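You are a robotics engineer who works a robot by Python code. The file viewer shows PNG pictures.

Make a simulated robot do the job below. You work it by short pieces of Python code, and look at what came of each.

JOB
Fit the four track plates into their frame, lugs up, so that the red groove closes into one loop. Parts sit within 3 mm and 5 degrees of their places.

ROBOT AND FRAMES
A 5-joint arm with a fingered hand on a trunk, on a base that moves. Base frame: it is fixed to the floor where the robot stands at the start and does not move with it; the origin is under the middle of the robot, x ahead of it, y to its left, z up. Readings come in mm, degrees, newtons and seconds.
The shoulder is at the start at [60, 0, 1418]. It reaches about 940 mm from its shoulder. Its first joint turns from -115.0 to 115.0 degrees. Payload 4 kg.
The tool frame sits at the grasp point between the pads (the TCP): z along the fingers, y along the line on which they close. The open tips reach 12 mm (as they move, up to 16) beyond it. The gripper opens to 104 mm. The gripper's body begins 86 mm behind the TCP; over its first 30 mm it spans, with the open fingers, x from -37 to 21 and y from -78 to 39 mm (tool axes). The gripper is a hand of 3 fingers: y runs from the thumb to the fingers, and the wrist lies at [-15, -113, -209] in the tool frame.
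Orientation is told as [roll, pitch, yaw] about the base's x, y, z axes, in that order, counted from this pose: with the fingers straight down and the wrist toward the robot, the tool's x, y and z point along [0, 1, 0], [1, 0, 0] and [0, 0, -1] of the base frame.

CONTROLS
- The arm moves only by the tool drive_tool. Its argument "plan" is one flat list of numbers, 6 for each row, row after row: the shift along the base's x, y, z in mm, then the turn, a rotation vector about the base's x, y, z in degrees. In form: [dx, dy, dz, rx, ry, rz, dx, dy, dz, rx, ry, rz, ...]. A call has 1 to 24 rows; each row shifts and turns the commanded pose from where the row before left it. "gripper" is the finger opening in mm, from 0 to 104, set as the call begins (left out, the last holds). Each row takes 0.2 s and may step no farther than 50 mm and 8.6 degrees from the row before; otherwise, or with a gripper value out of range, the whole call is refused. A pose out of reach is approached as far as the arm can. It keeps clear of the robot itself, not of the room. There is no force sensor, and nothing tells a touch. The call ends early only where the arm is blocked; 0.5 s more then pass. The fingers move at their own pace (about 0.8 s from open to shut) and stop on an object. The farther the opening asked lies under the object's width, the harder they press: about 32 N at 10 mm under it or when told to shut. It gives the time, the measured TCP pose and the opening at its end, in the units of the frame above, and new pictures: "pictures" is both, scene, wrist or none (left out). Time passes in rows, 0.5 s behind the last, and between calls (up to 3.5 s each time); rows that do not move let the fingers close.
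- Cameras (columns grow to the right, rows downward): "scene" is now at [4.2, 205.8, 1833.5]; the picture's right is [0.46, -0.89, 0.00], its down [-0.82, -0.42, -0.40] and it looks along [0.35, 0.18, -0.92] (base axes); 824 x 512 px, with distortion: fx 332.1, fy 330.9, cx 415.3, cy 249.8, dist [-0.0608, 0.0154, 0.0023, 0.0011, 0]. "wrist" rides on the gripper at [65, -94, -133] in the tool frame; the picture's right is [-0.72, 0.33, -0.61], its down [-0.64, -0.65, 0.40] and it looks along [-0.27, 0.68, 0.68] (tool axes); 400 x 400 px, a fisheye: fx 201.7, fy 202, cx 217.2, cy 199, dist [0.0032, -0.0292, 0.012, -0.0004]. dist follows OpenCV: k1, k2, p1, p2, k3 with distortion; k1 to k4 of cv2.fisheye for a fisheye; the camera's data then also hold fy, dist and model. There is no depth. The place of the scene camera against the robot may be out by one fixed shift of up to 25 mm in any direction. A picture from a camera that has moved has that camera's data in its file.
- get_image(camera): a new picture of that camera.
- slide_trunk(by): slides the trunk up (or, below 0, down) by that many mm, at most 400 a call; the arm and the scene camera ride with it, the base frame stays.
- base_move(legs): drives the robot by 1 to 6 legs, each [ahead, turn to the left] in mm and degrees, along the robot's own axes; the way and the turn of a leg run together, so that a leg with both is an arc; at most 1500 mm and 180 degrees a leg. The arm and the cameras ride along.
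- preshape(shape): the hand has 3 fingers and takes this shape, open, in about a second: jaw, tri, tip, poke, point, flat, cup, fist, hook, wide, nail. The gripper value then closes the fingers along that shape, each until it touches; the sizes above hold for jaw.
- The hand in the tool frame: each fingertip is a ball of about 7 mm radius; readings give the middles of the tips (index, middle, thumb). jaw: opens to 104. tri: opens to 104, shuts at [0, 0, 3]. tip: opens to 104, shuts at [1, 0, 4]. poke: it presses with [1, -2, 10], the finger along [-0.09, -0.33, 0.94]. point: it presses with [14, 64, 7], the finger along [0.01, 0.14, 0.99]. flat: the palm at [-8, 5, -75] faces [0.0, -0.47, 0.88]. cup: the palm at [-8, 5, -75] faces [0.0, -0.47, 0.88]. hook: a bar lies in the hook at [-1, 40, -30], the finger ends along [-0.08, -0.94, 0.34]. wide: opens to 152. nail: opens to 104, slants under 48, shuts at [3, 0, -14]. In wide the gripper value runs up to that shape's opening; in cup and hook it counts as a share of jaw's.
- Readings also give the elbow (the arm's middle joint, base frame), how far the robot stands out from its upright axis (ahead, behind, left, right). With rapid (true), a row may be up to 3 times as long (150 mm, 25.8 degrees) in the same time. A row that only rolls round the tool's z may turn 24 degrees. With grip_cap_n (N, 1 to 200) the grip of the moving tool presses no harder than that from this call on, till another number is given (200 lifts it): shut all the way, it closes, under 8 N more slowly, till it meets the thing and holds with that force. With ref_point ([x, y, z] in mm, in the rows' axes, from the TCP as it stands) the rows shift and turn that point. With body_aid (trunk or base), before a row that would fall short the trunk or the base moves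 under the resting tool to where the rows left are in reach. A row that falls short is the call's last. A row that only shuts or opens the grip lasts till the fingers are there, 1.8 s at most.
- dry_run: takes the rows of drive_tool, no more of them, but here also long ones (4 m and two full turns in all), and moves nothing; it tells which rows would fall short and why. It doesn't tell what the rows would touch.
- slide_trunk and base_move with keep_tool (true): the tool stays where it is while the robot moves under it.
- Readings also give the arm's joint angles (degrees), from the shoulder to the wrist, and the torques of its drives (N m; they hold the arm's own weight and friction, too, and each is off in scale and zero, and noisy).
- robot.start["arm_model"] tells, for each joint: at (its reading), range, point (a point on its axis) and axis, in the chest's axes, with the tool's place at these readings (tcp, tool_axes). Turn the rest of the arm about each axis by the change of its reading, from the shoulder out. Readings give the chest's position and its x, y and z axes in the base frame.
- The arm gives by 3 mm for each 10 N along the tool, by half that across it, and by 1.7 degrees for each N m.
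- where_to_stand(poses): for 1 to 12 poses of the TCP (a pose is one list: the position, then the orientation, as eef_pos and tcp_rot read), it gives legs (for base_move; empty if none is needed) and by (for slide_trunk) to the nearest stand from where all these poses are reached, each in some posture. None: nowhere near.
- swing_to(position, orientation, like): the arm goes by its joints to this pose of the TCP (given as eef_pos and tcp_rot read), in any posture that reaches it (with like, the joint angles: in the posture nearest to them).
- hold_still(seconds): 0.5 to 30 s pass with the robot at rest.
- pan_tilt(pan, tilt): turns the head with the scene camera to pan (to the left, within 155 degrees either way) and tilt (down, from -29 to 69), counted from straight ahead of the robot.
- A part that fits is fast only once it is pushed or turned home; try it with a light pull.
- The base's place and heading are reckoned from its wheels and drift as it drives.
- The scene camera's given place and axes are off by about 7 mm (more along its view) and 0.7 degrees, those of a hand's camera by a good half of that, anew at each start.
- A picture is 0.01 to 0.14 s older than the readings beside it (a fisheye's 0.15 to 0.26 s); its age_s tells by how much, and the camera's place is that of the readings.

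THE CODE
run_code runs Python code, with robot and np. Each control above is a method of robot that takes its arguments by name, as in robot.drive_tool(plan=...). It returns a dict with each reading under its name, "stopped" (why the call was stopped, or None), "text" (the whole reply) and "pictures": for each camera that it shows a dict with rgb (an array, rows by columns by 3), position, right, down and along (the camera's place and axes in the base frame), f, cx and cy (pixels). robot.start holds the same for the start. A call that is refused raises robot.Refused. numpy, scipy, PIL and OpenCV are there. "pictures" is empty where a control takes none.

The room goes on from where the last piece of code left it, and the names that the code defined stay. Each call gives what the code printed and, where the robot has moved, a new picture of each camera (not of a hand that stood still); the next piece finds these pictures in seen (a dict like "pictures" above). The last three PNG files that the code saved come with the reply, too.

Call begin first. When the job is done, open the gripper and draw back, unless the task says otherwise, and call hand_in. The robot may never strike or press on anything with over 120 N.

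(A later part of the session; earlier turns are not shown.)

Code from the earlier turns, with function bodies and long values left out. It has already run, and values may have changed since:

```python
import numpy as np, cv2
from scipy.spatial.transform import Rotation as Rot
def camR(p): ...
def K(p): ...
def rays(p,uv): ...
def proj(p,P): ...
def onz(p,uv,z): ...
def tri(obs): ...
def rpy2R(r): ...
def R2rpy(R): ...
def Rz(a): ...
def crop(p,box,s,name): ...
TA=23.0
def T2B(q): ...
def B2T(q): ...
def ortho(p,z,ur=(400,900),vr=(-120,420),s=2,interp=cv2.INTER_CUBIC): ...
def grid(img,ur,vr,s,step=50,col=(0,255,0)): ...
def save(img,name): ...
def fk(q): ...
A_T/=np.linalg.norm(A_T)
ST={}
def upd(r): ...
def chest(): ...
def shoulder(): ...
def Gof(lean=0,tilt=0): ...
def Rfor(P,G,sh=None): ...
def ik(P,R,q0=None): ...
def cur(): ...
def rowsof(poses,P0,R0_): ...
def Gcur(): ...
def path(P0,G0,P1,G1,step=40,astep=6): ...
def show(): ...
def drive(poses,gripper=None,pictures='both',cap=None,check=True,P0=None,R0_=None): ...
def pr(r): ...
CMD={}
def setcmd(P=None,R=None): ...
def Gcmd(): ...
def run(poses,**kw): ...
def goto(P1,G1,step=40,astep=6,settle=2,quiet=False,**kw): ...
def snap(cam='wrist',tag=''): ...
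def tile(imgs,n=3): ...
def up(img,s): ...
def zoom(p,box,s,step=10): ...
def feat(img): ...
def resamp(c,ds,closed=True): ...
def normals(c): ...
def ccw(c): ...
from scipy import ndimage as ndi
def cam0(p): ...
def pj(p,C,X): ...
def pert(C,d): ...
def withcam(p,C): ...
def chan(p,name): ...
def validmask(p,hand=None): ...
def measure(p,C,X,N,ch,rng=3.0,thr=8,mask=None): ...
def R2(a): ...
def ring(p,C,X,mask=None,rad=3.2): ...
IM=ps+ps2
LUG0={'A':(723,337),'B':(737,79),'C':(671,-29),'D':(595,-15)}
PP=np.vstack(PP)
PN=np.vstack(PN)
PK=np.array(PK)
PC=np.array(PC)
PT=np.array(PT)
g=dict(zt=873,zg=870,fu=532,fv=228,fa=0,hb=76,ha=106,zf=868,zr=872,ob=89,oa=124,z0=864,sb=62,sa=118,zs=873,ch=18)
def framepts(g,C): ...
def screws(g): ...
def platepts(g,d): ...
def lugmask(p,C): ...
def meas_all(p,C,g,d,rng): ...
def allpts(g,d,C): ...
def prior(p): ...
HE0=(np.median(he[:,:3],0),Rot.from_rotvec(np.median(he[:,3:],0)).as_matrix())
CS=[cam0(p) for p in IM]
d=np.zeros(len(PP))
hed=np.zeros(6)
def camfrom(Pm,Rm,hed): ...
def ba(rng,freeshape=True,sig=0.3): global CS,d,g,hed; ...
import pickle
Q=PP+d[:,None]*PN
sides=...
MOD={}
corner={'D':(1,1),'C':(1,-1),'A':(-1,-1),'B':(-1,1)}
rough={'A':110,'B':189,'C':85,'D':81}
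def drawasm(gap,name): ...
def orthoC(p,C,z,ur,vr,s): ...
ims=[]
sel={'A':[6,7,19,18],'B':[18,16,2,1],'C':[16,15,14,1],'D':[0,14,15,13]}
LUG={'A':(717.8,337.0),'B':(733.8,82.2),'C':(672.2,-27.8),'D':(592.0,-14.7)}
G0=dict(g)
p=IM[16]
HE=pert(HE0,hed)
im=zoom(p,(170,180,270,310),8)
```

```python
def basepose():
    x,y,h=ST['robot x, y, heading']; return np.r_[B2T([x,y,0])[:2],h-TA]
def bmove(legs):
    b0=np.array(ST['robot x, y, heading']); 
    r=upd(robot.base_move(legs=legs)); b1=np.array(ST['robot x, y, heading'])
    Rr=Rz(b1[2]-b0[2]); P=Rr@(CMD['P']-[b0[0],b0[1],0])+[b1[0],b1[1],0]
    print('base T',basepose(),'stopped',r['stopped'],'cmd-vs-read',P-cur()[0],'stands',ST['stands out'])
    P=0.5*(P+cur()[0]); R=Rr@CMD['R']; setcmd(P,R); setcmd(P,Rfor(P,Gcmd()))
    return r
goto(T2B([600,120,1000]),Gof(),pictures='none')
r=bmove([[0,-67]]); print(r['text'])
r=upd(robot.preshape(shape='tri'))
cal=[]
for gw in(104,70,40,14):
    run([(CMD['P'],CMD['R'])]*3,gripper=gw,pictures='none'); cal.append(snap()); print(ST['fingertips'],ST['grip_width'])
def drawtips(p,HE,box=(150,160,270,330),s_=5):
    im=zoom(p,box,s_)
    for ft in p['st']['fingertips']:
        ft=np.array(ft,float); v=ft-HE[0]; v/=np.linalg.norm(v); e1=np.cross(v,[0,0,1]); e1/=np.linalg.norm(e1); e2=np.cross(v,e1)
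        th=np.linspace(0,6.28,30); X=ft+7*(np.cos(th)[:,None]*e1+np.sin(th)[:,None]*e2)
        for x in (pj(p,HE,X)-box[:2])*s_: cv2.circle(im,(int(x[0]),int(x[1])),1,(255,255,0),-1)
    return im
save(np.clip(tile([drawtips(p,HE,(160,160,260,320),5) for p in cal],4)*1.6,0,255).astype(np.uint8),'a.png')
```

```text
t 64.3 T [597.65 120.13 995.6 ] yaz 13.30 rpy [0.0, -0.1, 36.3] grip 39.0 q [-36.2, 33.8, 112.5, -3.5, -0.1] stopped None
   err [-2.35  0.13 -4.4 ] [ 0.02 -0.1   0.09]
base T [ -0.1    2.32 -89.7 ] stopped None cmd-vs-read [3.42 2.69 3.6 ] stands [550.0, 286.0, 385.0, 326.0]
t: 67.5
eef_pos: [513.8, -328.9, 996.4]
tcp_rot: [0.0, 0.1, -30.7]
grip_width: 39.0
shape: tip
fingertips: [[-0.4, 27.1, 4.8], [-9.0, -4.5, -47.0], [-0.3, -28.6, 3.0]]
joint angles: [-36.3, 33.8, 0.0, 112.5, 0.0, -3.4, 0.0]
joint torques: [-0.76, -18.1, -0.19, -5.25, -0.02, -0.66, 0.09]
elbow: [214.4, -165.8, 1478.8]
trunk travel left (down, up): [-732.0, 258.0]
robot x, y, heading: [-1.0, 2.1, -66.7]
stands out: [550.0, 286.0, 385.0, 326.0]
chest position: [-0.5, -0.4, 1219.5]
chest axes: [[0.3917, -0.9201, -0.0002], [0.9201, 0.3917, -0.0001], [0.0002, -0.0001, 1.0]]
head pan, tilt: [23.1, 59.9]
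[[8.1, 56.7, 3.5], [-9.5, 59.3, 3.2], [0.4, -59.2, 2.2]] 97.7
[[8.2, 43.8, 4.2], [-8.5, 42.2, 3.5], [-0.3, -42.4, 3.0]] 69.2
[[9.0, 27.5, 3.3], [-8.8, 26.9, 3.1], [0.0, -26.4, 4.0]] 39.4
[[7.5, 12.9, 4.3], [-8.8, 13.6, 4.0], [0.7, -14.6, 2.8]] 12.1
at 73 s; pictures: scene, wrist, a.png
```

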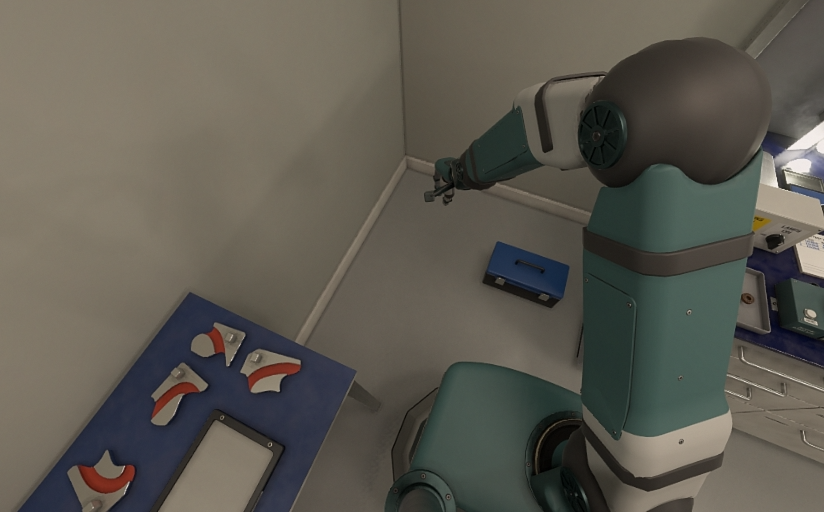

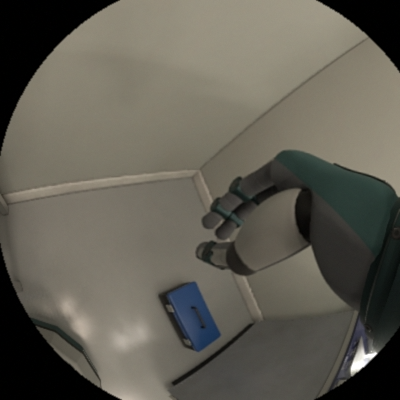

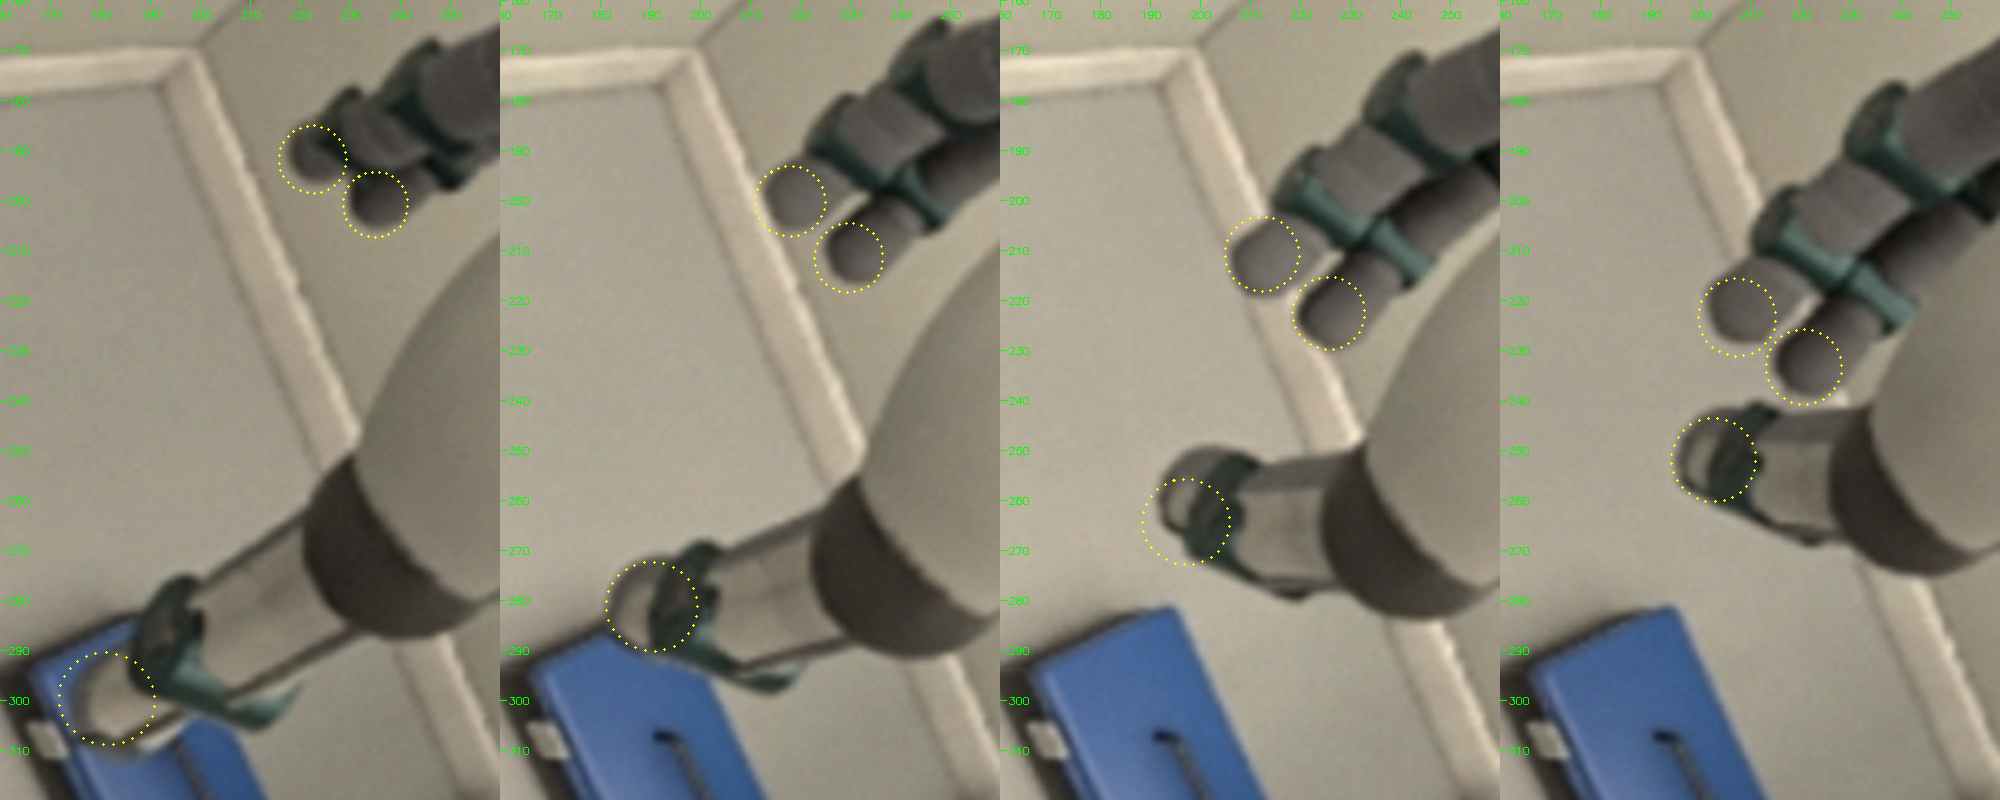

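```python
lib7=r'''
HE=pert(HE0,hed); HE=(HE[0]+np.array([-0.1,-0.5,0.6]),HE[1])
TRI14=[(198,222),(208,196),(228,174),(283,145),(400,160),(400,400),(365,360),(310,255),(245,279),(222,273),(196,262),(191,250),(197,238),(208,236)]
TRI40=[(203,211),(213,191),(236,168),(283,145),(400,160),(400,400),(365,360),(310,255),(250,288),(218,284),(195,274),(188,258),(197,246),(226,246),(230,232),(215,230)]
ZT=G0['zt']; GD=G0['zt']-G0['zg']; THK=9.0
OFF={'a':0.,'t':np.zeros(3)}
def rep2M(P,R=None):
    X=Rz(OFF['a'])@B2T(P)+OFF['t']
    return X if R is None else (X,Rz(OFF['a']-TA)@R)
def M2rep(X): return T2B(Rz(-OFF['a'])@(np.array(X,float)-OFF['t']))
def pose3(po,z): return np.array([po[0],po[1],z]),Rz(po[2])
for k in MOD:
    m=MOD[k]; m['X']=np.c_[m['P'],np.where(m['T']==2,-GD,0)]; m['N3']=np.c_[m['N'],0*m['T']]
def toolof(C): R=C[1]@HE[1].T; return C[0]-R@HE[0],R
def camof(P,R): return P+R@HE[0],R@HE[1]
def toolprior(p):
    Pm=0.5*(np.array(p['st']['eef_pos'])+p['cmd'][0]); Rm=Rot.from_matrix([rpy2R(p['st']['tcp_rot']),p['cmd'][1]]).mean().as_matrix()
    return Pm,Rm
def lugbox(k,O,m=2.5): 
    l=MOD[k]['lug']; return np.array([[l[0]+a*(8+m),l[1]+b*(7+m),z] for a in(-1,1) for b in(-1,1) for z in(0,20+m)])@O[1].T+O[0]
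def platehull(k,O):
    P=MOD[k]['P']; return np.vstack([np.c_[P,np.zeros(len(P))],np.c_[P,np.full(len(P),-THK)]])@O[1].T+O[0]
def outline(k):
    m=MOD[k]
    if 'out' not in m:
        s_=4; o=m['P'].min(0)-10; im=np.zeros(((m['P'].max(0)-o+10)*s_).astype(int)[::-1],np.uint8)
        q=((m['P']-o)*s_).astype(np.int32); cs=np.unique(m['C'])
        for c in cs[:2]: cv2.fillPoly(im,[q[m['C']==c]],1)
        t=q[m['T']==2]
        g_=[q[(m['T']==1)&(m['C']==c)] for c in cs[:2]]
        for a in np.vstack([g_[0],t]):
            for b in np.vstack([g_[1],g_[0]]):
                if np.linalg.norm(a-b)<24*s_: cv2.line(im,tuple(map(int,a)),tuple(map(int,b)),1,2)
        im=ndi.binary_fill_holes(im).astype(np.uint8)
        c=max(cv2.findContours(im,cv2.RETR_EXTERNAL,cv2.CHAIN_APPROX_NONE)[0],key=len)[::6,0]
        m['out']=c/s_+o
    return m['out']
def paint(m,p,C,k,O,grow=2):
    P=outline(k); t=np.zeros_like(m)
    for z in(0,-THK/2,-THK): cv2.fillPoly(t,[np.round(pj(p,C,np.c_[P,np.full(len(P),z)]@O[1].T+O[0])).astype(np.int32)],1)
    m[cv2.dilate(t,np.ones((2*grow+1,2*grow+1),np.uint8))>0]=0
def inframe(O): return abs(O[0][0]-G0['fu'])<85 and abs(O[0][1]-G0['fv'])<115
def locate(p,free={},rngs=(6,4,3,2,2,2),sxy=15,syaw=1.5,C0=None,held=None,hand=None,setoff=True,verbose=True,useframe=True):
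    """free: {plate:(sigmas6)}; WORLD holds the plates' poses. held: plate whose start pose comes from INHAND"""
    if p['model']=='fisheye':
        Pm,Rm=toolprior(p); Cp=camof(*rep2M(Pm,Rm)); sg=np.array([sxy,sxy,1.5,0.2,0.2,syaw])
        if hand is None: hand=TRI14 if p['st']['grip_width']<25 else TRI40
    else:
        Cp=rep2M(p['position'],camR(p)); sg=np.array([20,20,20,1,1,2.])
    base=validmask(p,hand)
    if 'extra' in p: base=base&p['extra']
    C=Cp if C0 is None else C0
    O={k:v for k,v in WORLD.items()}; ks=list(free)
    def heldpose(C): P,R=toolof(C); return P+R@INHAND[0],R@INHAND[1]
    if held: O[held]=heldpose(C)
    Op=dict(O)
    def opert(k,Ok,e):
        c=Ok[0]+Ok[1]@np.r_[MOD[k]['lug'],10]; dR=Rot.from_rotvec(np.radians(e[3:])).as_matrix()
        return c+dR@(Ok[0]-c)+e[:3],dR@Ok[1]
    def odiff(k,A,B):
        l=np.r_[MOD[k]['lug'],10]; return np.r_[A[0]+A[1]@l-B[0]-B[1]@l,np.degrees(Rot.from_matrix(A[1]@B[1].T).as_rotvec())]
    for it,rng in enumerate(rngs):
        m=base.astype(np.uint8)
        for k in O: cv2.fillConvexPoly(m,cv2.convexHull(np.round(pj(p,C,lugbox(k,O[k]))).astype(np.int32)),0)
        mh=m.copy()
        if held: paint(mh,p,C,held,O[held],2)
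        mf=mh.copy()
        for k in O:
            if inframe(O[k]): paint(mf,p,C,k,O[k],2)
        terms=[]
        if useframe:
            (Xi,Ni),(Xo,No)=framepts(G0,C)
            for X,N,ch,thr,w in((Xi,Ni,'G',15,1.),(Xo,No,'BR',3,0.4)):
                ok,mm,nn,_=measure(p,C,X,N,ch,rng,thr,mf>0); terms.append((None,X[ok],mm[ok],nn[ok],np.full(ok.sum(),w)))
            if rng<=4:
                for x in screws(G0):
                    c=ring(p,C,x,mh>0)
                    if c is not None: terms.append((None,np.array([x,x]),np.array([c,c]),np.eye(2),np.full(2,2.)))
        for k in O:
            M=MOD[k]; X=M['X']@O[k][1].T+O[k][0]; N=M['N3']@O[k][1].T; mk=(m if k==held else mh)>0
            v=C[0]-X; v/=np.linalg.norm(v,axis=1)[:,None]; fac=np.sum(v*N,1)
            if inframe(O[k]) or k==held:
                a=measure(p,C,X,N,'G',rng,10,mk); b=measure(p,C,X,N,'RG',rng,10,mk); c=measure(p,C,X,-N,'RG',rng,10,mk)
                ok=np.where(M['T']==2,b[0],a[0]); mm=np.where((M['T']==2)[:,None],b[1],a[1])
                w=np.where(M['T']==1,1,np.where(M['T']==2,0.5,np.where(M['side'],0.8,0.4)))
                ok&=~((M['T']==1)&~c[0])
            else:
                a=measure(p,C,X,N,'G',rng,12,mk); b=measure(p,C,X,N,'R',rng,12,mk)
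                ok=np.where(M['T']==2,b[0],a[0]); mm=np.where((M['T']==2)[:,None],b[1],a[1]); w=np.ones(len(X))
            w=w*np.where((fac>0.35)&(M['T']<2),0.5,1); ok&=v[:,2]>0.5
            terms.append((k,M['X'][ok],mm[ok],a[2][ok],w[ok]))
        W=np.concatenate([t[4] for t in terms]); sig=max(0.3,rng*0.3 if rng>2 else 0.3)
        def res(x):
            C_=pert(C,x[:6]); O_=dict(O)
            for j,k in enumerate(ks): O_[k]=opert(k,O[k],x[6+6*j:12+6*j])
            r=np.concatenate([np.sum((pj(p,C_,X if k is None else X@O_[k][1].T+O_[k][0])-mm)*nn,1) for k,X,mm,nn,w in terms])
            pr=[np.r_[C_[0]-Cp[0],np.degrees(Rot.from_matrix(C_[1]@Cp[1].T).as_rotvec())]/sg]
            for k in ks: pr.append(odiff(k,O_[k],heldpose(C_) if k==held else Op[k])/np.array(free[k]))
            return r,np.concatenate(pr),C_,O_
        x=np.zeros(6+6*len(ks))
        r,pr,_,_=res(x); J=[];Jp=[]
        for j in range(len(x)):
            e=x.copy(); e[j]+=1e-2; a,b,_,_=res(e); J.append((a-r)/1e-2); Jp.append((b-pr)/1e-2)
        J=np.array(J).T;Jp=np.array(Jp).T
        for _ in range(8):
            rr=r+J@x; ww=W**2/(1+(rr/sig)**2)/0.6**2
            H=J.T@(J*ww[:,None])+Jp.T@Jp; x=-np.linalg.solve(H,J.T@(ww*r)+Jp.T@pr)
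        r,pr,C,O=res(x)
    out=dict(C=C,O=O,terms=terms,sd=np.sqrt(np.diag(np.linalg.inv(H))),p=p); i=0; s_={}
    for t in terms: s_.setdefault(t[0],[]).extend(r[i:i+len(t[1])]); i+=len(t[1])
    if verbose: print('  fit',{k:(len(v),round(float(np.median(np.abs(v))),2)) for k,v in s_.items() if len(v)})
    if p['model']=='fisheye':
        P,R=toolof(C); out['tool']=(P,R); out['psi']=np.degrees(np.arctan2(R[1,1],R[0,1]))
        if setoff:
            Pc,Rc=p['cmd']; a=np.degrees(Rot.from_matrix(R@(Rz(-TA)@Rc).T).as_rotvec()[2])
            OFF['a']=a; OFF['t']=P-Rz(a)@B2T(Pc)
        if verbose: print('  tool M',P,'psi %.2f'%out['psi'],'zaxis',R[:,2],'vs prior',C[0]-Cp[0],np.degrees(Rot.from_matrix(C[1]@Cp[1].T).as_rotvec()),'sd',out['sd'][:6])
    if verbose:
        for j,k in enumerate(ks): print('  ',k,pstr(k,O[k]),'sd',out['sd'][6+6*j:12+6*j])
    return out
def yawof(R): return np.degrees(np.arctan2(R[1,0],R[0,0]))
def lugof(k,O): return O[0]+O[1]@np.r_[MOD[k]['lug'],0]
def cornerM(k): return np.array([G0['fu'],G0['fv']])+R2(G0['fa'])@(np.array(corner[k])*[G0['hb'],G0['ha']])
def pstr(k,O):
    n=O[1][:,2]; gap=-np.array(corner[k])*((O[0][:2]-cornerM(k))@R2(G0['fa']))
    return 'lug %s yaw %.2f slope(u,v) %s gap(u,v) %s'%(lugof(k,O),yawof(O[1])-G0['fa'],-np.degrees(n[:2]),gap)
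def overlay(o,box=(40,90,320,390),s_=4,gain=1.25):
    p=o['p'];C=o['C']; im=np.clip(zoom(p,box,s_,20)*gain,0,255).astype(np.uint8)
    def dots(X,col):
        for x in (pj(p,C,X)-box[:2])*s_:
            if abs(x).max()<5000: cv2.circle(im,(int(round(x[0])),int(round(x[1]))),1,col,-1)
    for X,_ in framepts(G0,C): dots(X,(255,255,0))
    dots(screws(G0),(255,255,0))
    for k,O in o['O'].items(): dots(MOD[k]['X']@O[1].T+O[0],(0,255,0)); dots(lugbox(k,O,0),(0,255,255))
    return im
for k in MOD: MOD[k]['side']=(np.abs(MOD[k]['P']).min(1)<1.5)
'''
open('lib.py','a').write(lib7); exec(lib7)
WORLD={k:pose3(MOD[k]['pose'],ZT) for k in 'ABCD'}; INHAND=None
def standfor(lug,psi,side,fixed):
    """base centre so that the closing line has azimuth psi at lug"""
    a=np.radians(psi); q=np.array(lug[:2])-15.1*np.array([-np.sin(a),np.cos(a)])
    if side=='front': return np.array([fixed,q[1]-(q[0]-fixed)*np.tan(a)+60])
    return np.array([q[0]-(q[1]-fixed)/np.tan(a)-60,fixed])
def arcto(X,G,**kw):
    """swing about the shoulder to X (reported frame)"""
    sh=shoulder(); a=CMD['P']-sh; b=np.array(X)-sh; G0_=Gcmd()
    pa=np.array([np.hypot(*a[:2]),np.arctan2(a[1],a[0]),a[2]]); pb=np.array([np.hypot(*b[:2]),np.arctan2(b[1],b[0]),b[2]])
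    pb[1]=pa[1]+(pb[1]-pa[1]+np.pi)%(2*np.pi)-np.pi
    n=int(np.ceil(max(1,np.linalg.norm([pb[0]-pa[0],(pb[1]-pa[1])*max(pa[0],pb[0]),pb[2]-pa[2]])/kw.pop('step',40))))
    rv=Rot.from_matrix(G@G0_.T).as_rotvec(); poses=[]
    for t in np.arange(1,n+1)/n:
        q=pa+t*(pb-pa); P=sh+[q[0]*np.cos(q[1]),q[0]*np.sin(q[1]),q[2]]; G_=Rot.from_rotvec(rv*t).as_matrix()@G0_
        a_=G_@A_T; poses.append((P,Rfor(P,Rz(-np.degrees(np.arctan2(a_[1],a_[0])))@G_)))
    r=run(poses+poses[-1:]*2,**kw); show(); return r
st_=standfor(LUG['B'],-10.03,'front',0); print(st_)
r=bmove([[-(st_[1]-basepose()[1]),0]])
r=upd(robot.pan_tilt(pan=80,tilt=60))
arcto(T2B([690,60,990]),Gof(),gripper=40,pictures='none')
goto(T2B([725,84,945]),Gof(),pictures='none',settle=4)
p=snap(); o=locate(p); save(overlay(o),'a.png'); print(OFF)
```

```text
[  0.   256.65]
base T [ -0.34 254.35 -89.8 ] stopped None cmd-vs-read [0.64 5.64 1.7 ] stands [558.0, 286.0, 385.0, 326.0]
t 80.1 T [688.14  57.17 988.4 ] yaz -11.90 rpy [0.0, 0.3, 11.1] grip 38.1 q [-78.0, 52.4, 77.2, 13.6, -0.2] stopped None
t 81.4 T [722.7   83.56 942.1 ] yaz -9.50 rpy [0.0, 0.0, 13.5] grip 38.1 q [-80.6, 62.0, 66.9, 14.0, 0.0] stopped None
   err [-2.3  -0.44 -2.9 ] [ 0.    0.   -0.11]
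  fit {None: (57, 0.15), 'A': (216, 0.1), 'B': (263, 0.14), 'C': (149, 0.16), 'D': (115, 0.16)}
  tool M [724.3   81.53 943.31] psi -9.93 zaxis [ 0.  0. -1.] vs prior [ 0.87 -1.63 -0.35] [ 0.04 -0.11 -0.5 ] sd [0.35 0.23 0.14 0.05 0.09 0.03]
{'a': np.float64(-0.5636716746207863), 't': array([-1.5 ,  4.67, -1.69])}
at 81 s; pictures: scene, wrist, a.png
```

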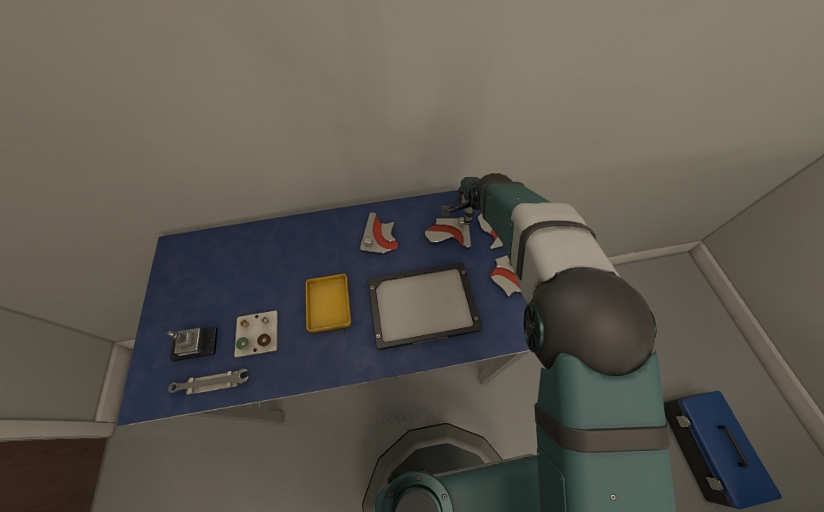

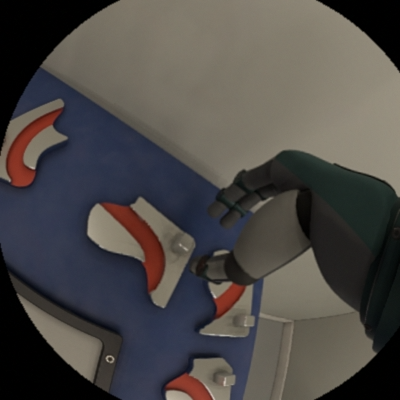

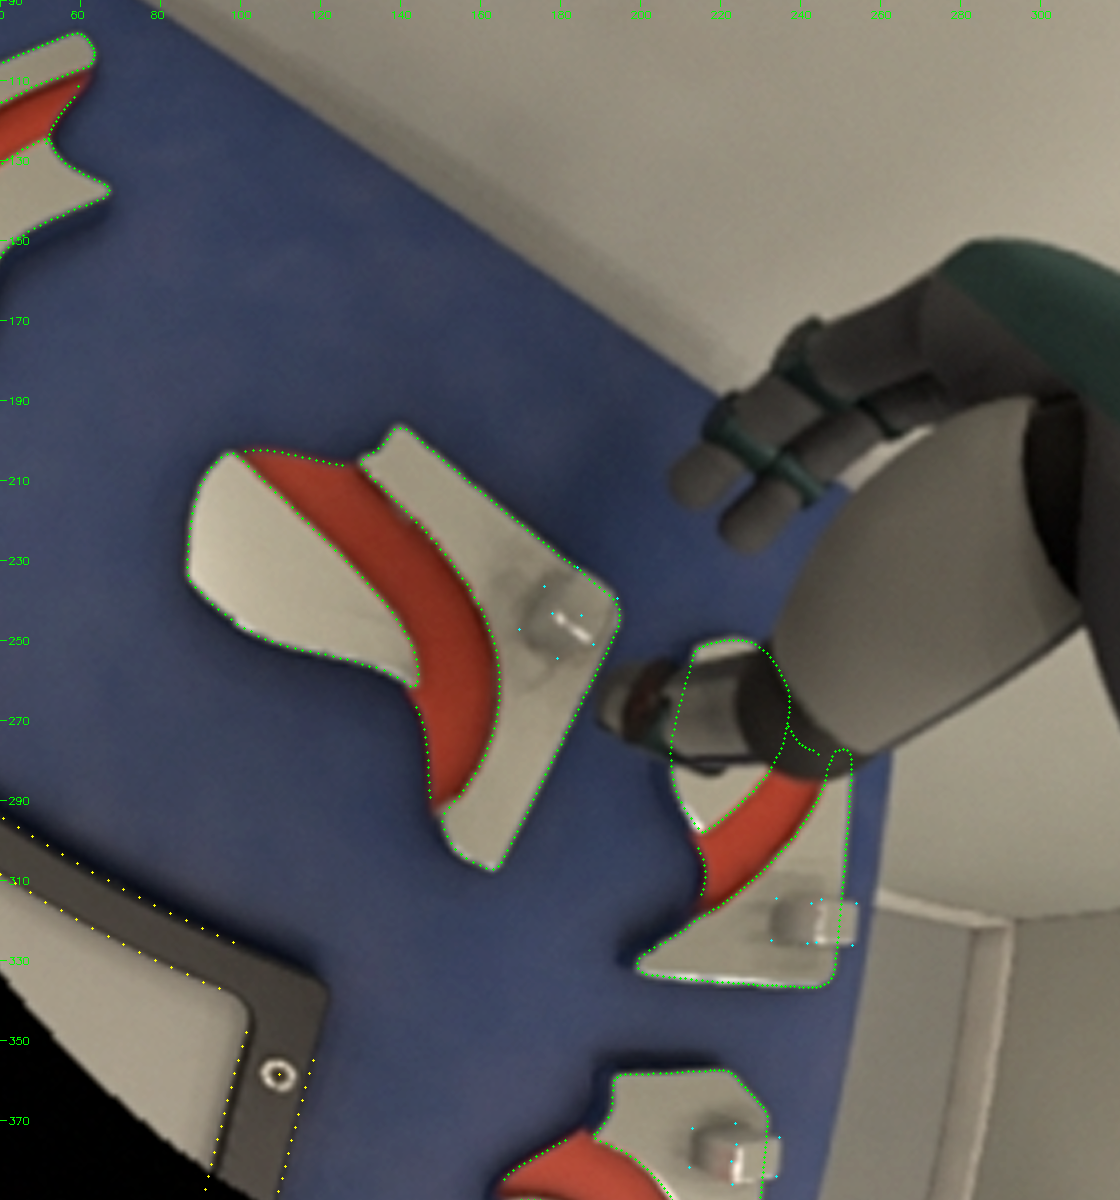

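```python
def mto(X,G=None,step=12,settle=3,**kw):
    return goto(M2rep(X),Gcmd() if G is None else G,step=step,settle=settle,pictures='none',quiet=True,**kw)
def look(free={},**kw):
    robot.hold_still(seconds=0.5)
    p=snap(); o=locate(p,free,**kw); return o
lb=np.r_[LUG['B']]
for z in(915,905):
    mto([*lb,z],Gof()); o=look(); print('   -> err',o['tool'][0]-[*lb,z])
mto([*lb,890],Gof(),step=6); o=look(); print('   -> err',o['tool'][0]-[*lb,890])
save(overlay(o,(120,170,260,310),7),'a.png')
```

```text
fit {None: (35, 0.19), 'A': (173, 0.09), 'B': (257, 0.14), 'C': (174, 0.17), 'D': (66, 0.15)}
  tool M [734.62  82.09 917.49] psi -9.90 zaxis [ 0.  0. -1.] vs prior [ 1.2  -0.38  2.47] [ 0.11 -0.15  0.02] sd [0.3  0.18 0.13 0.04 0.09 0.03]
   -> err [ 0.82 -0.11  2.49]
  fit {None: (29, 0.21), 'A': (159, 0.08), 'B': (254, 0.17), 'C': (172, 0.19), 'D': (59, 0.11)}
  tool M [733.67  81.47 904.83] psi -9.92 zaxis [ 0.  0. -1.] vs prior [ 0.18 -0.15 -0.31] [ 0.08 -0.06  0.12] sd [0.28 0.18 0.14 0.04 0.09 0.03]
   -> err [-0.13 -0.73 -0.17]
  fit {None: (25, 0.27), 'A': (138, 0.09), 'B': (244, 0.17), 'C': (178, 0.16), 'D': (47, 0.11)}
  tool M [733.69  83.46 890.23] psi -9.89 zaxis [ 0.  0. -1.] vs prior [0.17 0.55 0.37] [ 0.14 -0.06  0.1 ] sd [0.25 0.16 0.13 0.04 0.09 0.03]
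   -> err [-0.11  1.26  0.23]
at 87 s; pictures: scene, wrist, a.png
```

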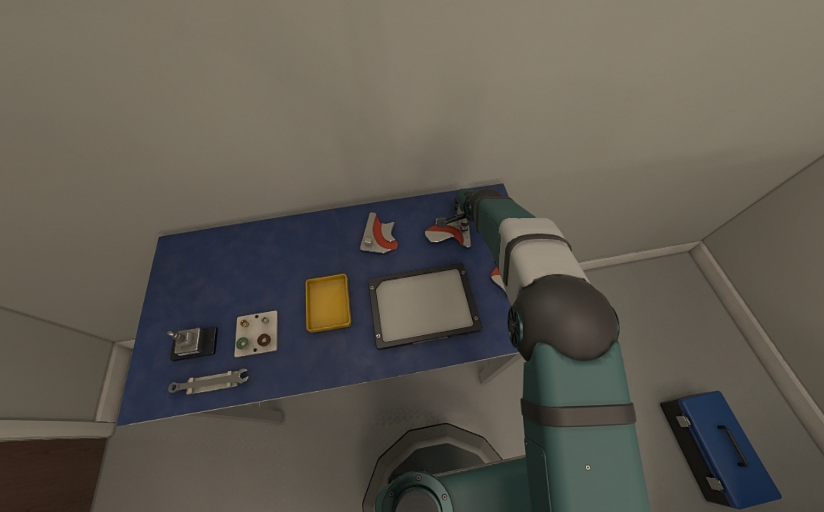

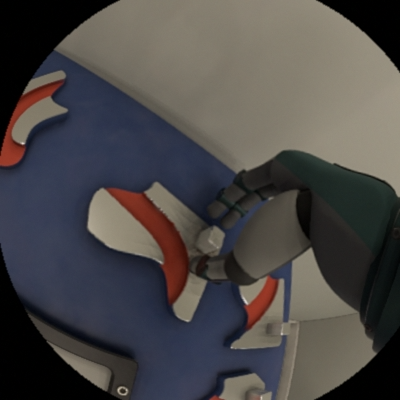

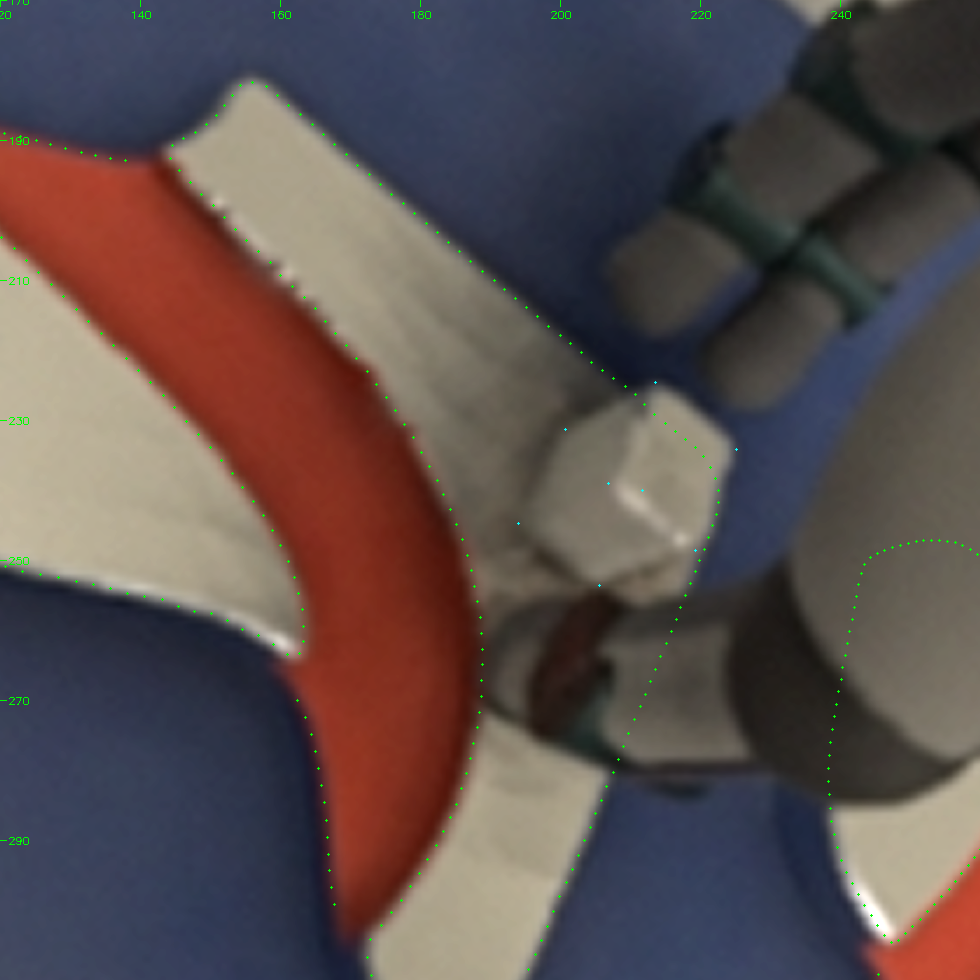

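```python
mto([lb[0],lb[1]+0.3,889.5],Gof(),step=6); o=look(); print('   -> err',o['tool'][0]-[*lb,889.5])
def grip(w,cap=None,n=4):
    r=run([(CMD['P'],CMD['R'])]*n,gripper=w,cap=cap,pictures='none'); print('grip',ST['grip_width'],ST['fingertips']); return r
grip(24); grip(0,cap=20,n=6)
FREE=[4,4,2,2,2,5]
o=look({'B':FREE}); save(overlay(o,(120,170,260,310),7),'a.png')
```

```text
fit {None: (22, 0.26), 'A': (131, 0.1), 'B': (247, 0.15), 'C': (178, 0.16), 'D': (47, 0.09)}
  tool M [733.82  82.42 888.92] psi -9.93 zaxis [ 0.  0. -1.] vs prior [ 0.32 -0.08  0.01] [ 0.1  -0.04  0.17] sd [0.25 0.16 0.14 0.04 0.09 0.03]
   -> err [ 0.02  0.22 -0.58]
grip 22.8 [[9.7, 19.6, 4.4], [-9.3, 18.3, 4.2], [-0.5, -19.9, 3.2]]
grip 9.1 [[8.8, 9.9, 2.6], [-8.1, 11.7, 3.7], [1.2, -12.2, 2.3]]
  fit {None: (23, 0.3), 'A': (129, 0.09), 'B': (252, 0.15), 'C': (192, 0.12), 'D': (47, 0.07)}
  tool M [733.26  81.83 888.52] psi -9.94 zaxis [ 0.  0. -1.] vs prior [-0.06 -0.4   0.31] [ 0.12 -0.09  0.12] sd [0.3  0.31 0.15 0.06 0.1  0.04]
   B lug [735.06  82.66 874.9 ] yaw 172.88 slope(u,v) [0.19 0.17] gap(u,v) [296.34 273.16] sd [0.19 0.2  0.27 0.33 0.24 0.16]
at 93 s; pictures: scene, wrist, a.png
```

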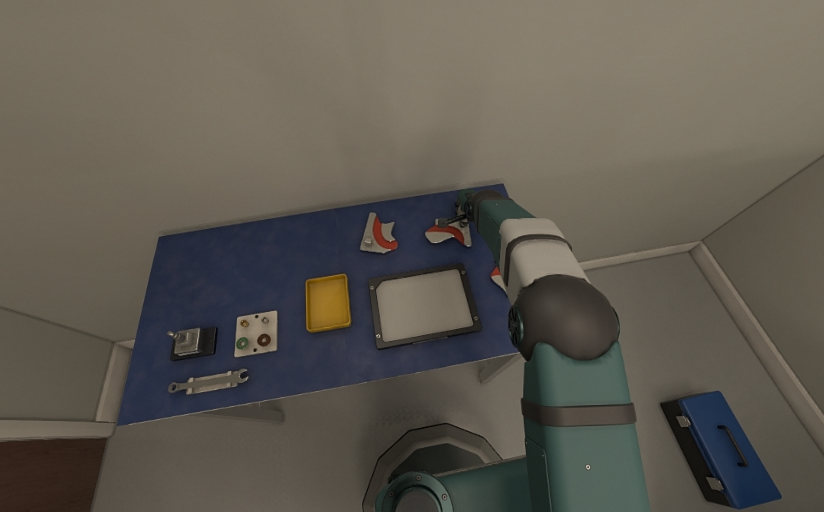

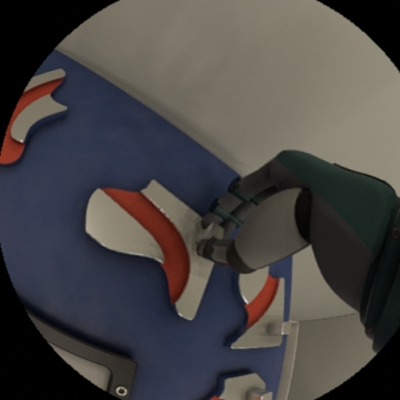

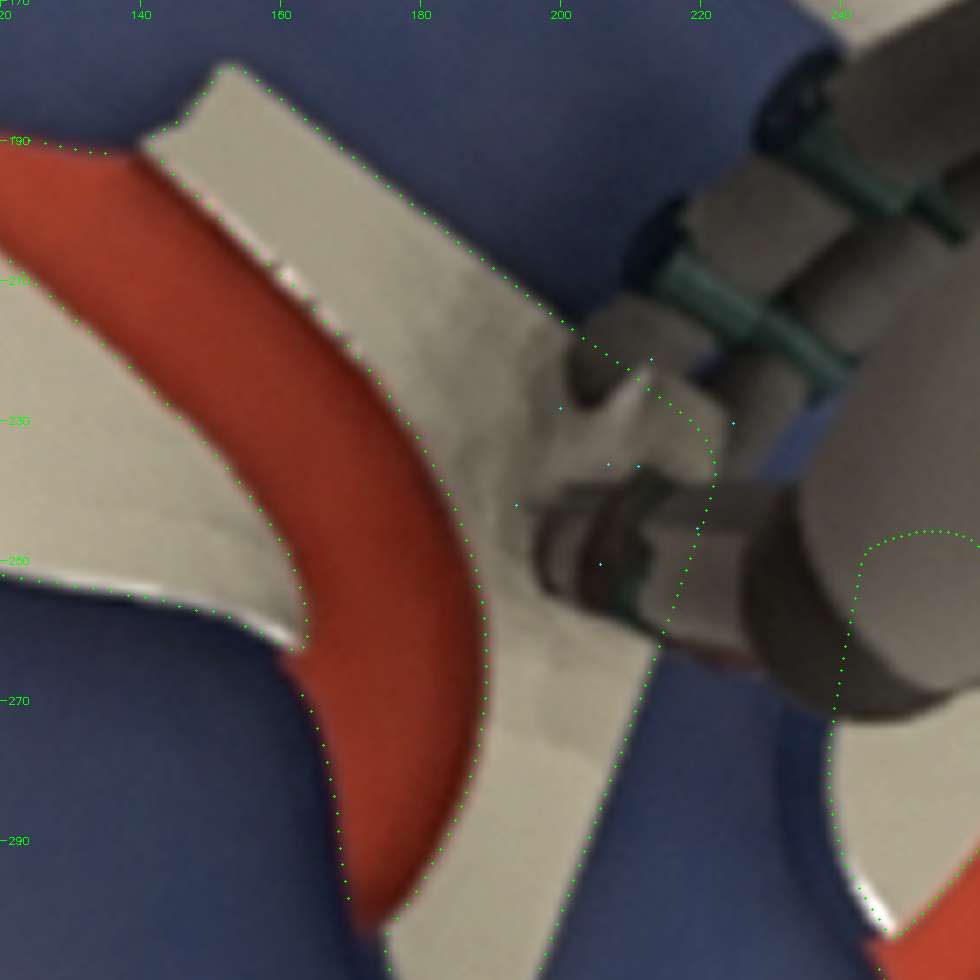

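```python
def sethand(o,k):
    global INHAND
    P,R=o['tool']; O=o['O'][k]; INHAND=(R.T@(O[0]-P),R.T@O[1])
    print('  inhand lug',R.T@(lugof(k,O)-P),'rot',np.degrees(Rot.from_matrix(Rz(-o['psi'])@O[1]).as_euler('zyx')))
sethand(o,'B')
mto([lb[0],lb[1],901],step=4); print(ST['grip_width'],ST['fingertips'])
HELD=[2,2,2,4,4,4]
o=look({'B':HELD},held='B',sxy=3,syaw=0.4); sethand(o,'B'); save(overlay(o,(60,150,280,340),5),'a.png')
```

```text
inhand lug [ 1.08  1.61 13.63] rot [-177.34   -0.15    0.2 ]
9.3 [[8.8, 9.9, 2.6], [-8.1, 11.7, 3.7], [0.8, -11.3, 2.2]]
  fit {None: (29, 0.23), 'A': (164, 0.09), 'B': (214, 0.13), 'C': (193, 0.13), 'D': (58, 0.14)}
  tool M [732.59  82.3  902.26] psi -9.85 zaxis [ 0.  0. -1.] vs prior [-0.72  0.06  1.15] [ 0.1  -0.14  0.15] sd [0.31 0.28 0.15 0.05 0.1  0.03]
   B lug [734.17  82.26 888.55] yaw 175.69 slope(u,v) [-3.77 -5.75] gap(u,v) [296.58 272.6 ] sd [0.28 0.3  0.41 0.54 0.35 0.25]
  inhand lug [ 0.18  1.53 13.72] rot [-174.29    2.73   -6.33]
at 95 s; pictures: scene, wrist, a.png
```

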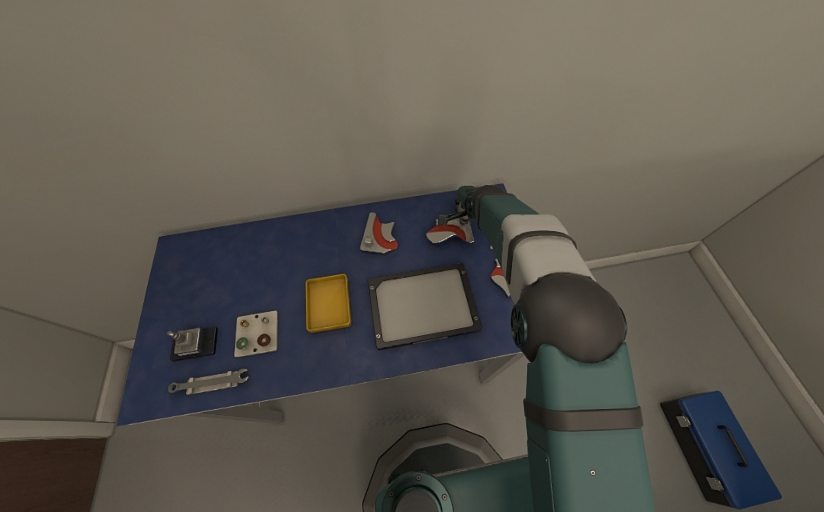

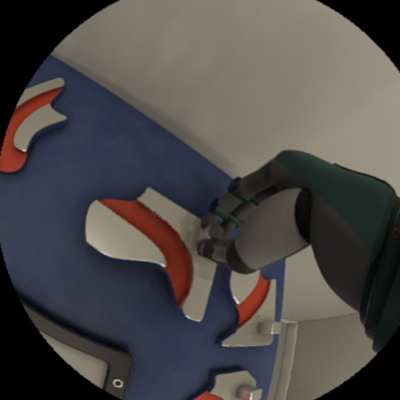

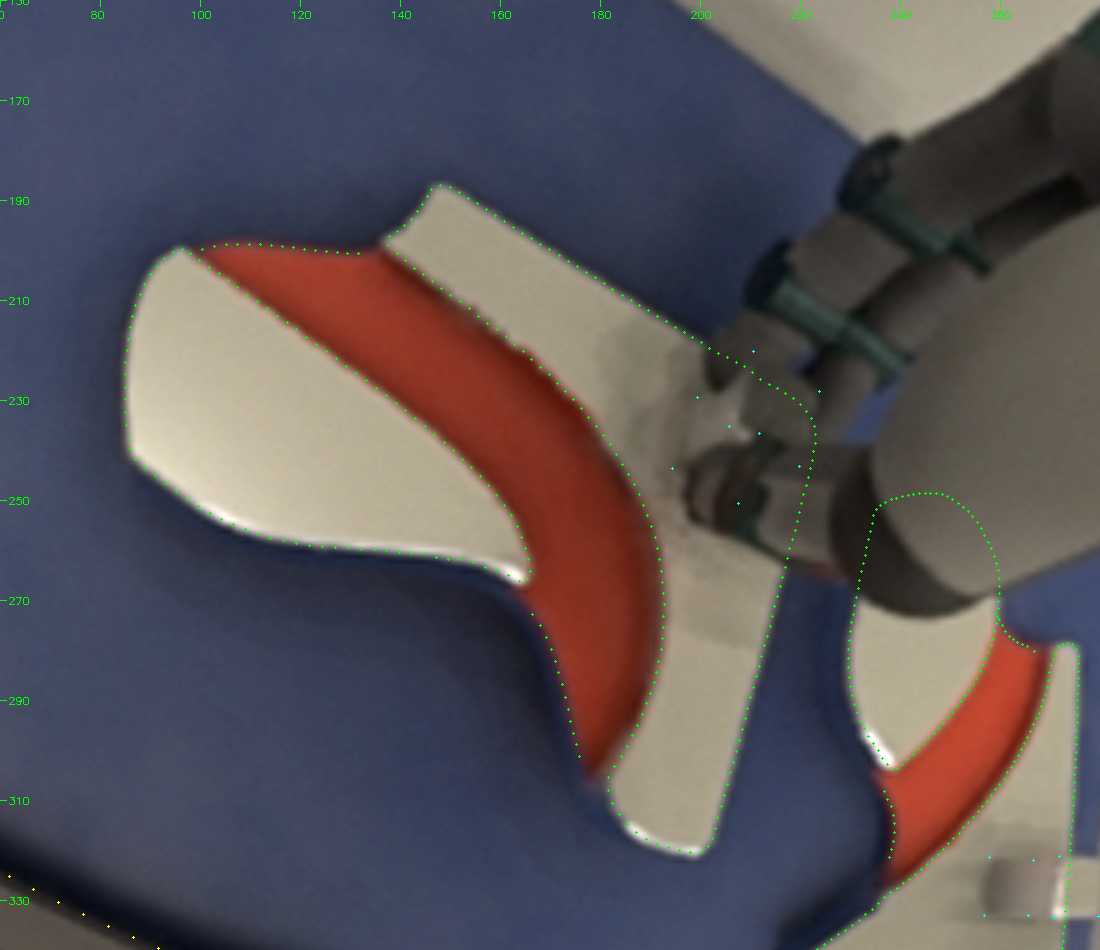

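```python
mto([lb[0],lb[1],909],step=4); print(ST['grip_width'],ST['fingertips'])
o=look({'B':HELD},held='B',sxy=3,syaw=0.4); sethand(o,'B')
upd(robot.hold_still(seconds=5)); print(ST['grip_width'],ST['fingertips'])
o=look({'B':HELD},held='B',sxy=3,syaw=0.4); sethand(o,'B')
save(overlay(o,(60,150,280,340),5),'a.png')
```

```text
9.2 [[8.8, 9.9, 2.6], [-8.1, 11.7, 3.7], [0.2, -10.2, 2.6]]
  fit {None: (29, 0.23), 'A': (163, 0.09), 'B': (213, 0.14), 'C': (195, 0.12), 'D': (59, 0.12)}
  tool M [734.68  80.49 909.06] psi -9.89 zaxis [ 0.  0. -1.] vs prior [ 1.08 -0.58 -0.78] [ 0.1  -0.11  0.1 ] sd [0.33 0.3  0.15 0.06 0.1  0.03]
   B lug [736.15  80.09 895.19] yaw 179.44 slope(u,v) [-4.91 -6.44] gap(u,v) [299.92 273.5 ] sd [0.29 0.31 0.4  0.57 0.35 0.25]
  inhand lug [-0.17  1.5  13.87] rot [-170.31    3.73   -7.22]
8.0 [[9.3, 8.2, 2.7], [-8.3, 12.1, 4.1], [0.1, -11.9, 2.2]]
  fit {None: (29, 0.23), 'A': (163, 0.09), 'B': (225, 0.11), 'C': (195, 0.12), 'D': (59, 0.13)}
  tool M [734.7   80.51 909.07] psi -9.90 zaxis [ 0.  0. -1.] vs prior [ 0.21  0.98 -0.75] [ 0.11 -0.09  0.15] sd [0.33 0.3  0.15 0.06 0.1  0.03]
   B lug [735.88  79.72 894.89] yaw 178.90 slope(u,v) [ -3.13 -10.23] gap(u,v) [299.5  273.87] sd [0.29 0.33 0.44 0.57 0.37 0.25]
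  inhand lug [-0.6   1.28 14.19] rot [-170.97    1.32  -10.68]
at 102 s; pictures: scene, wrist, a.png
```

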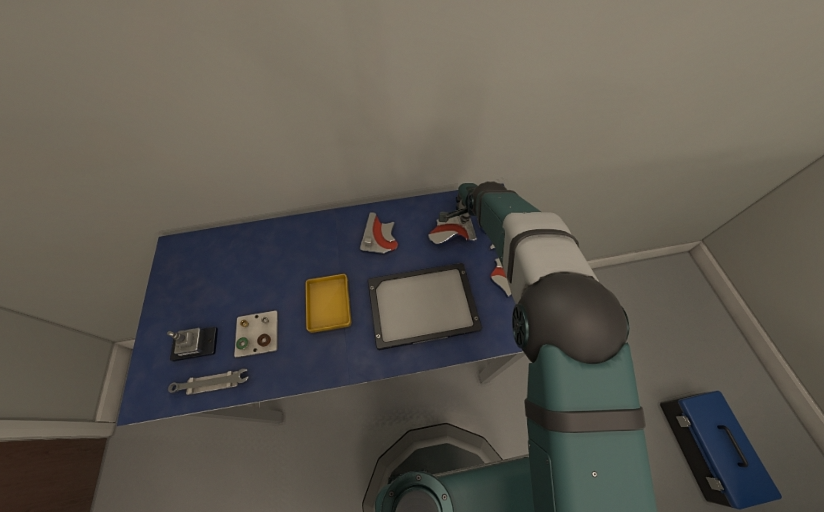

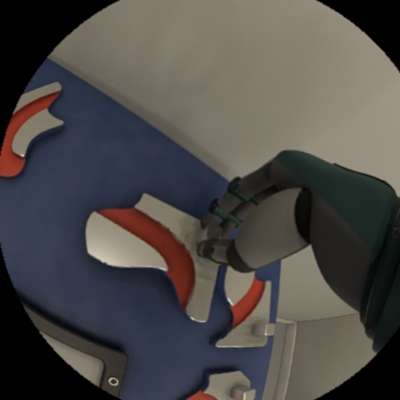

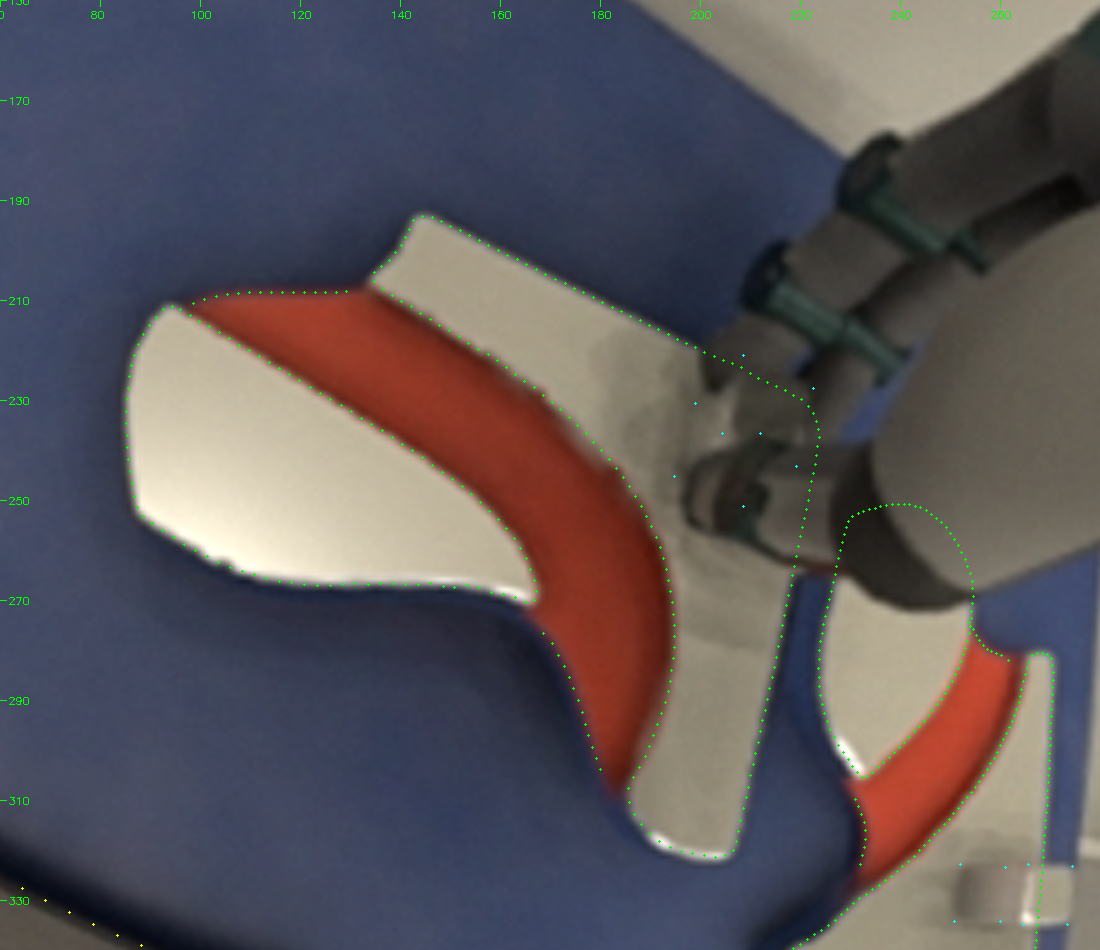

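```python
mto([lb[0],lb[1],888.5],step=4); 
o=look({'B':[3,3,2,8,8,6]},held='B',sxy=3,syaw=0.4,rngs=(12,10,8,6,4,3,2,2)); sethand(o,'B')
grip(40); WORLD['B']=o['O']['B']
mto([lb[0],lb[1],925],step=8)
o=look({'B':[4,4,2,3,3,6]},sxy=3,syaw=0.4,rngs=(8,6,4,3,2,2)); 
def flat(k,O,z=None):
    l=lugof(k,O); R=Rz(yawof(O[1])); l[2]=ZT if z is None else z; return l-R@np.r_[MOD[k]['lug'],0],R
WORLD['B']=flat('B',o['O']['B']); save(overlay(o,(60,150,280,340),5),'a.png')
```

```text
fit {None: (22, 0.27), 'A': (136, 0.09), 'B': (216, 0.12), 'C': (195, 0.15), 'D': (47, 0.09)}
  tool M [733.85  83.5  890.21] psi -9.88 zaxis [ 0.  0. -1.] vs prior [0.33 1.24 1.15] [ 0.14 -0.06  0.16] sd [0.29 0.29 0.15 0.06 0.1  0.03]
   B lug [738.63  85.63 875.39] yaw -171.23 slope(u,v) [-0.29 -0.22] gap(u,v) [305.18 264.68] sd [0.25 0.29 0.35 0.51 0.43 0.23]
  inhand lug [ 2.85  4.31 14.84] rot [-161.51    0.25   -0.27]
grip 40.2 [[8.3, 27.0, 3.8], [-8.3, 26.8, 4.0], [-0.4, -28.0, 2.6]]
  fit {None: (38, 0.11), 'A': (177, 0.07), 'B': (253, 0.14), 'C': (170, 0.14), 'D': (70, 0.17)}
  tool M [734.46  81.56 923.63] psi -9.89 zaxis [ 0.  0. -1.] vs prior [ 0.74 -0.76 -1.5 ] [ 0.09 -0.07  0.31] sd [0.34 0.28 0.14 0.06 0.1  0.03]
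   B lug [738.87  86.53 874.81] yaw -162.23 slope(u,v) [0.59 0.22] gap(u,v) [307.68 260.09] sd [0.19 0.2  0.37 0.38 0.51 0.14]
at 109 s; pictures: scene, wrist, a.png
```

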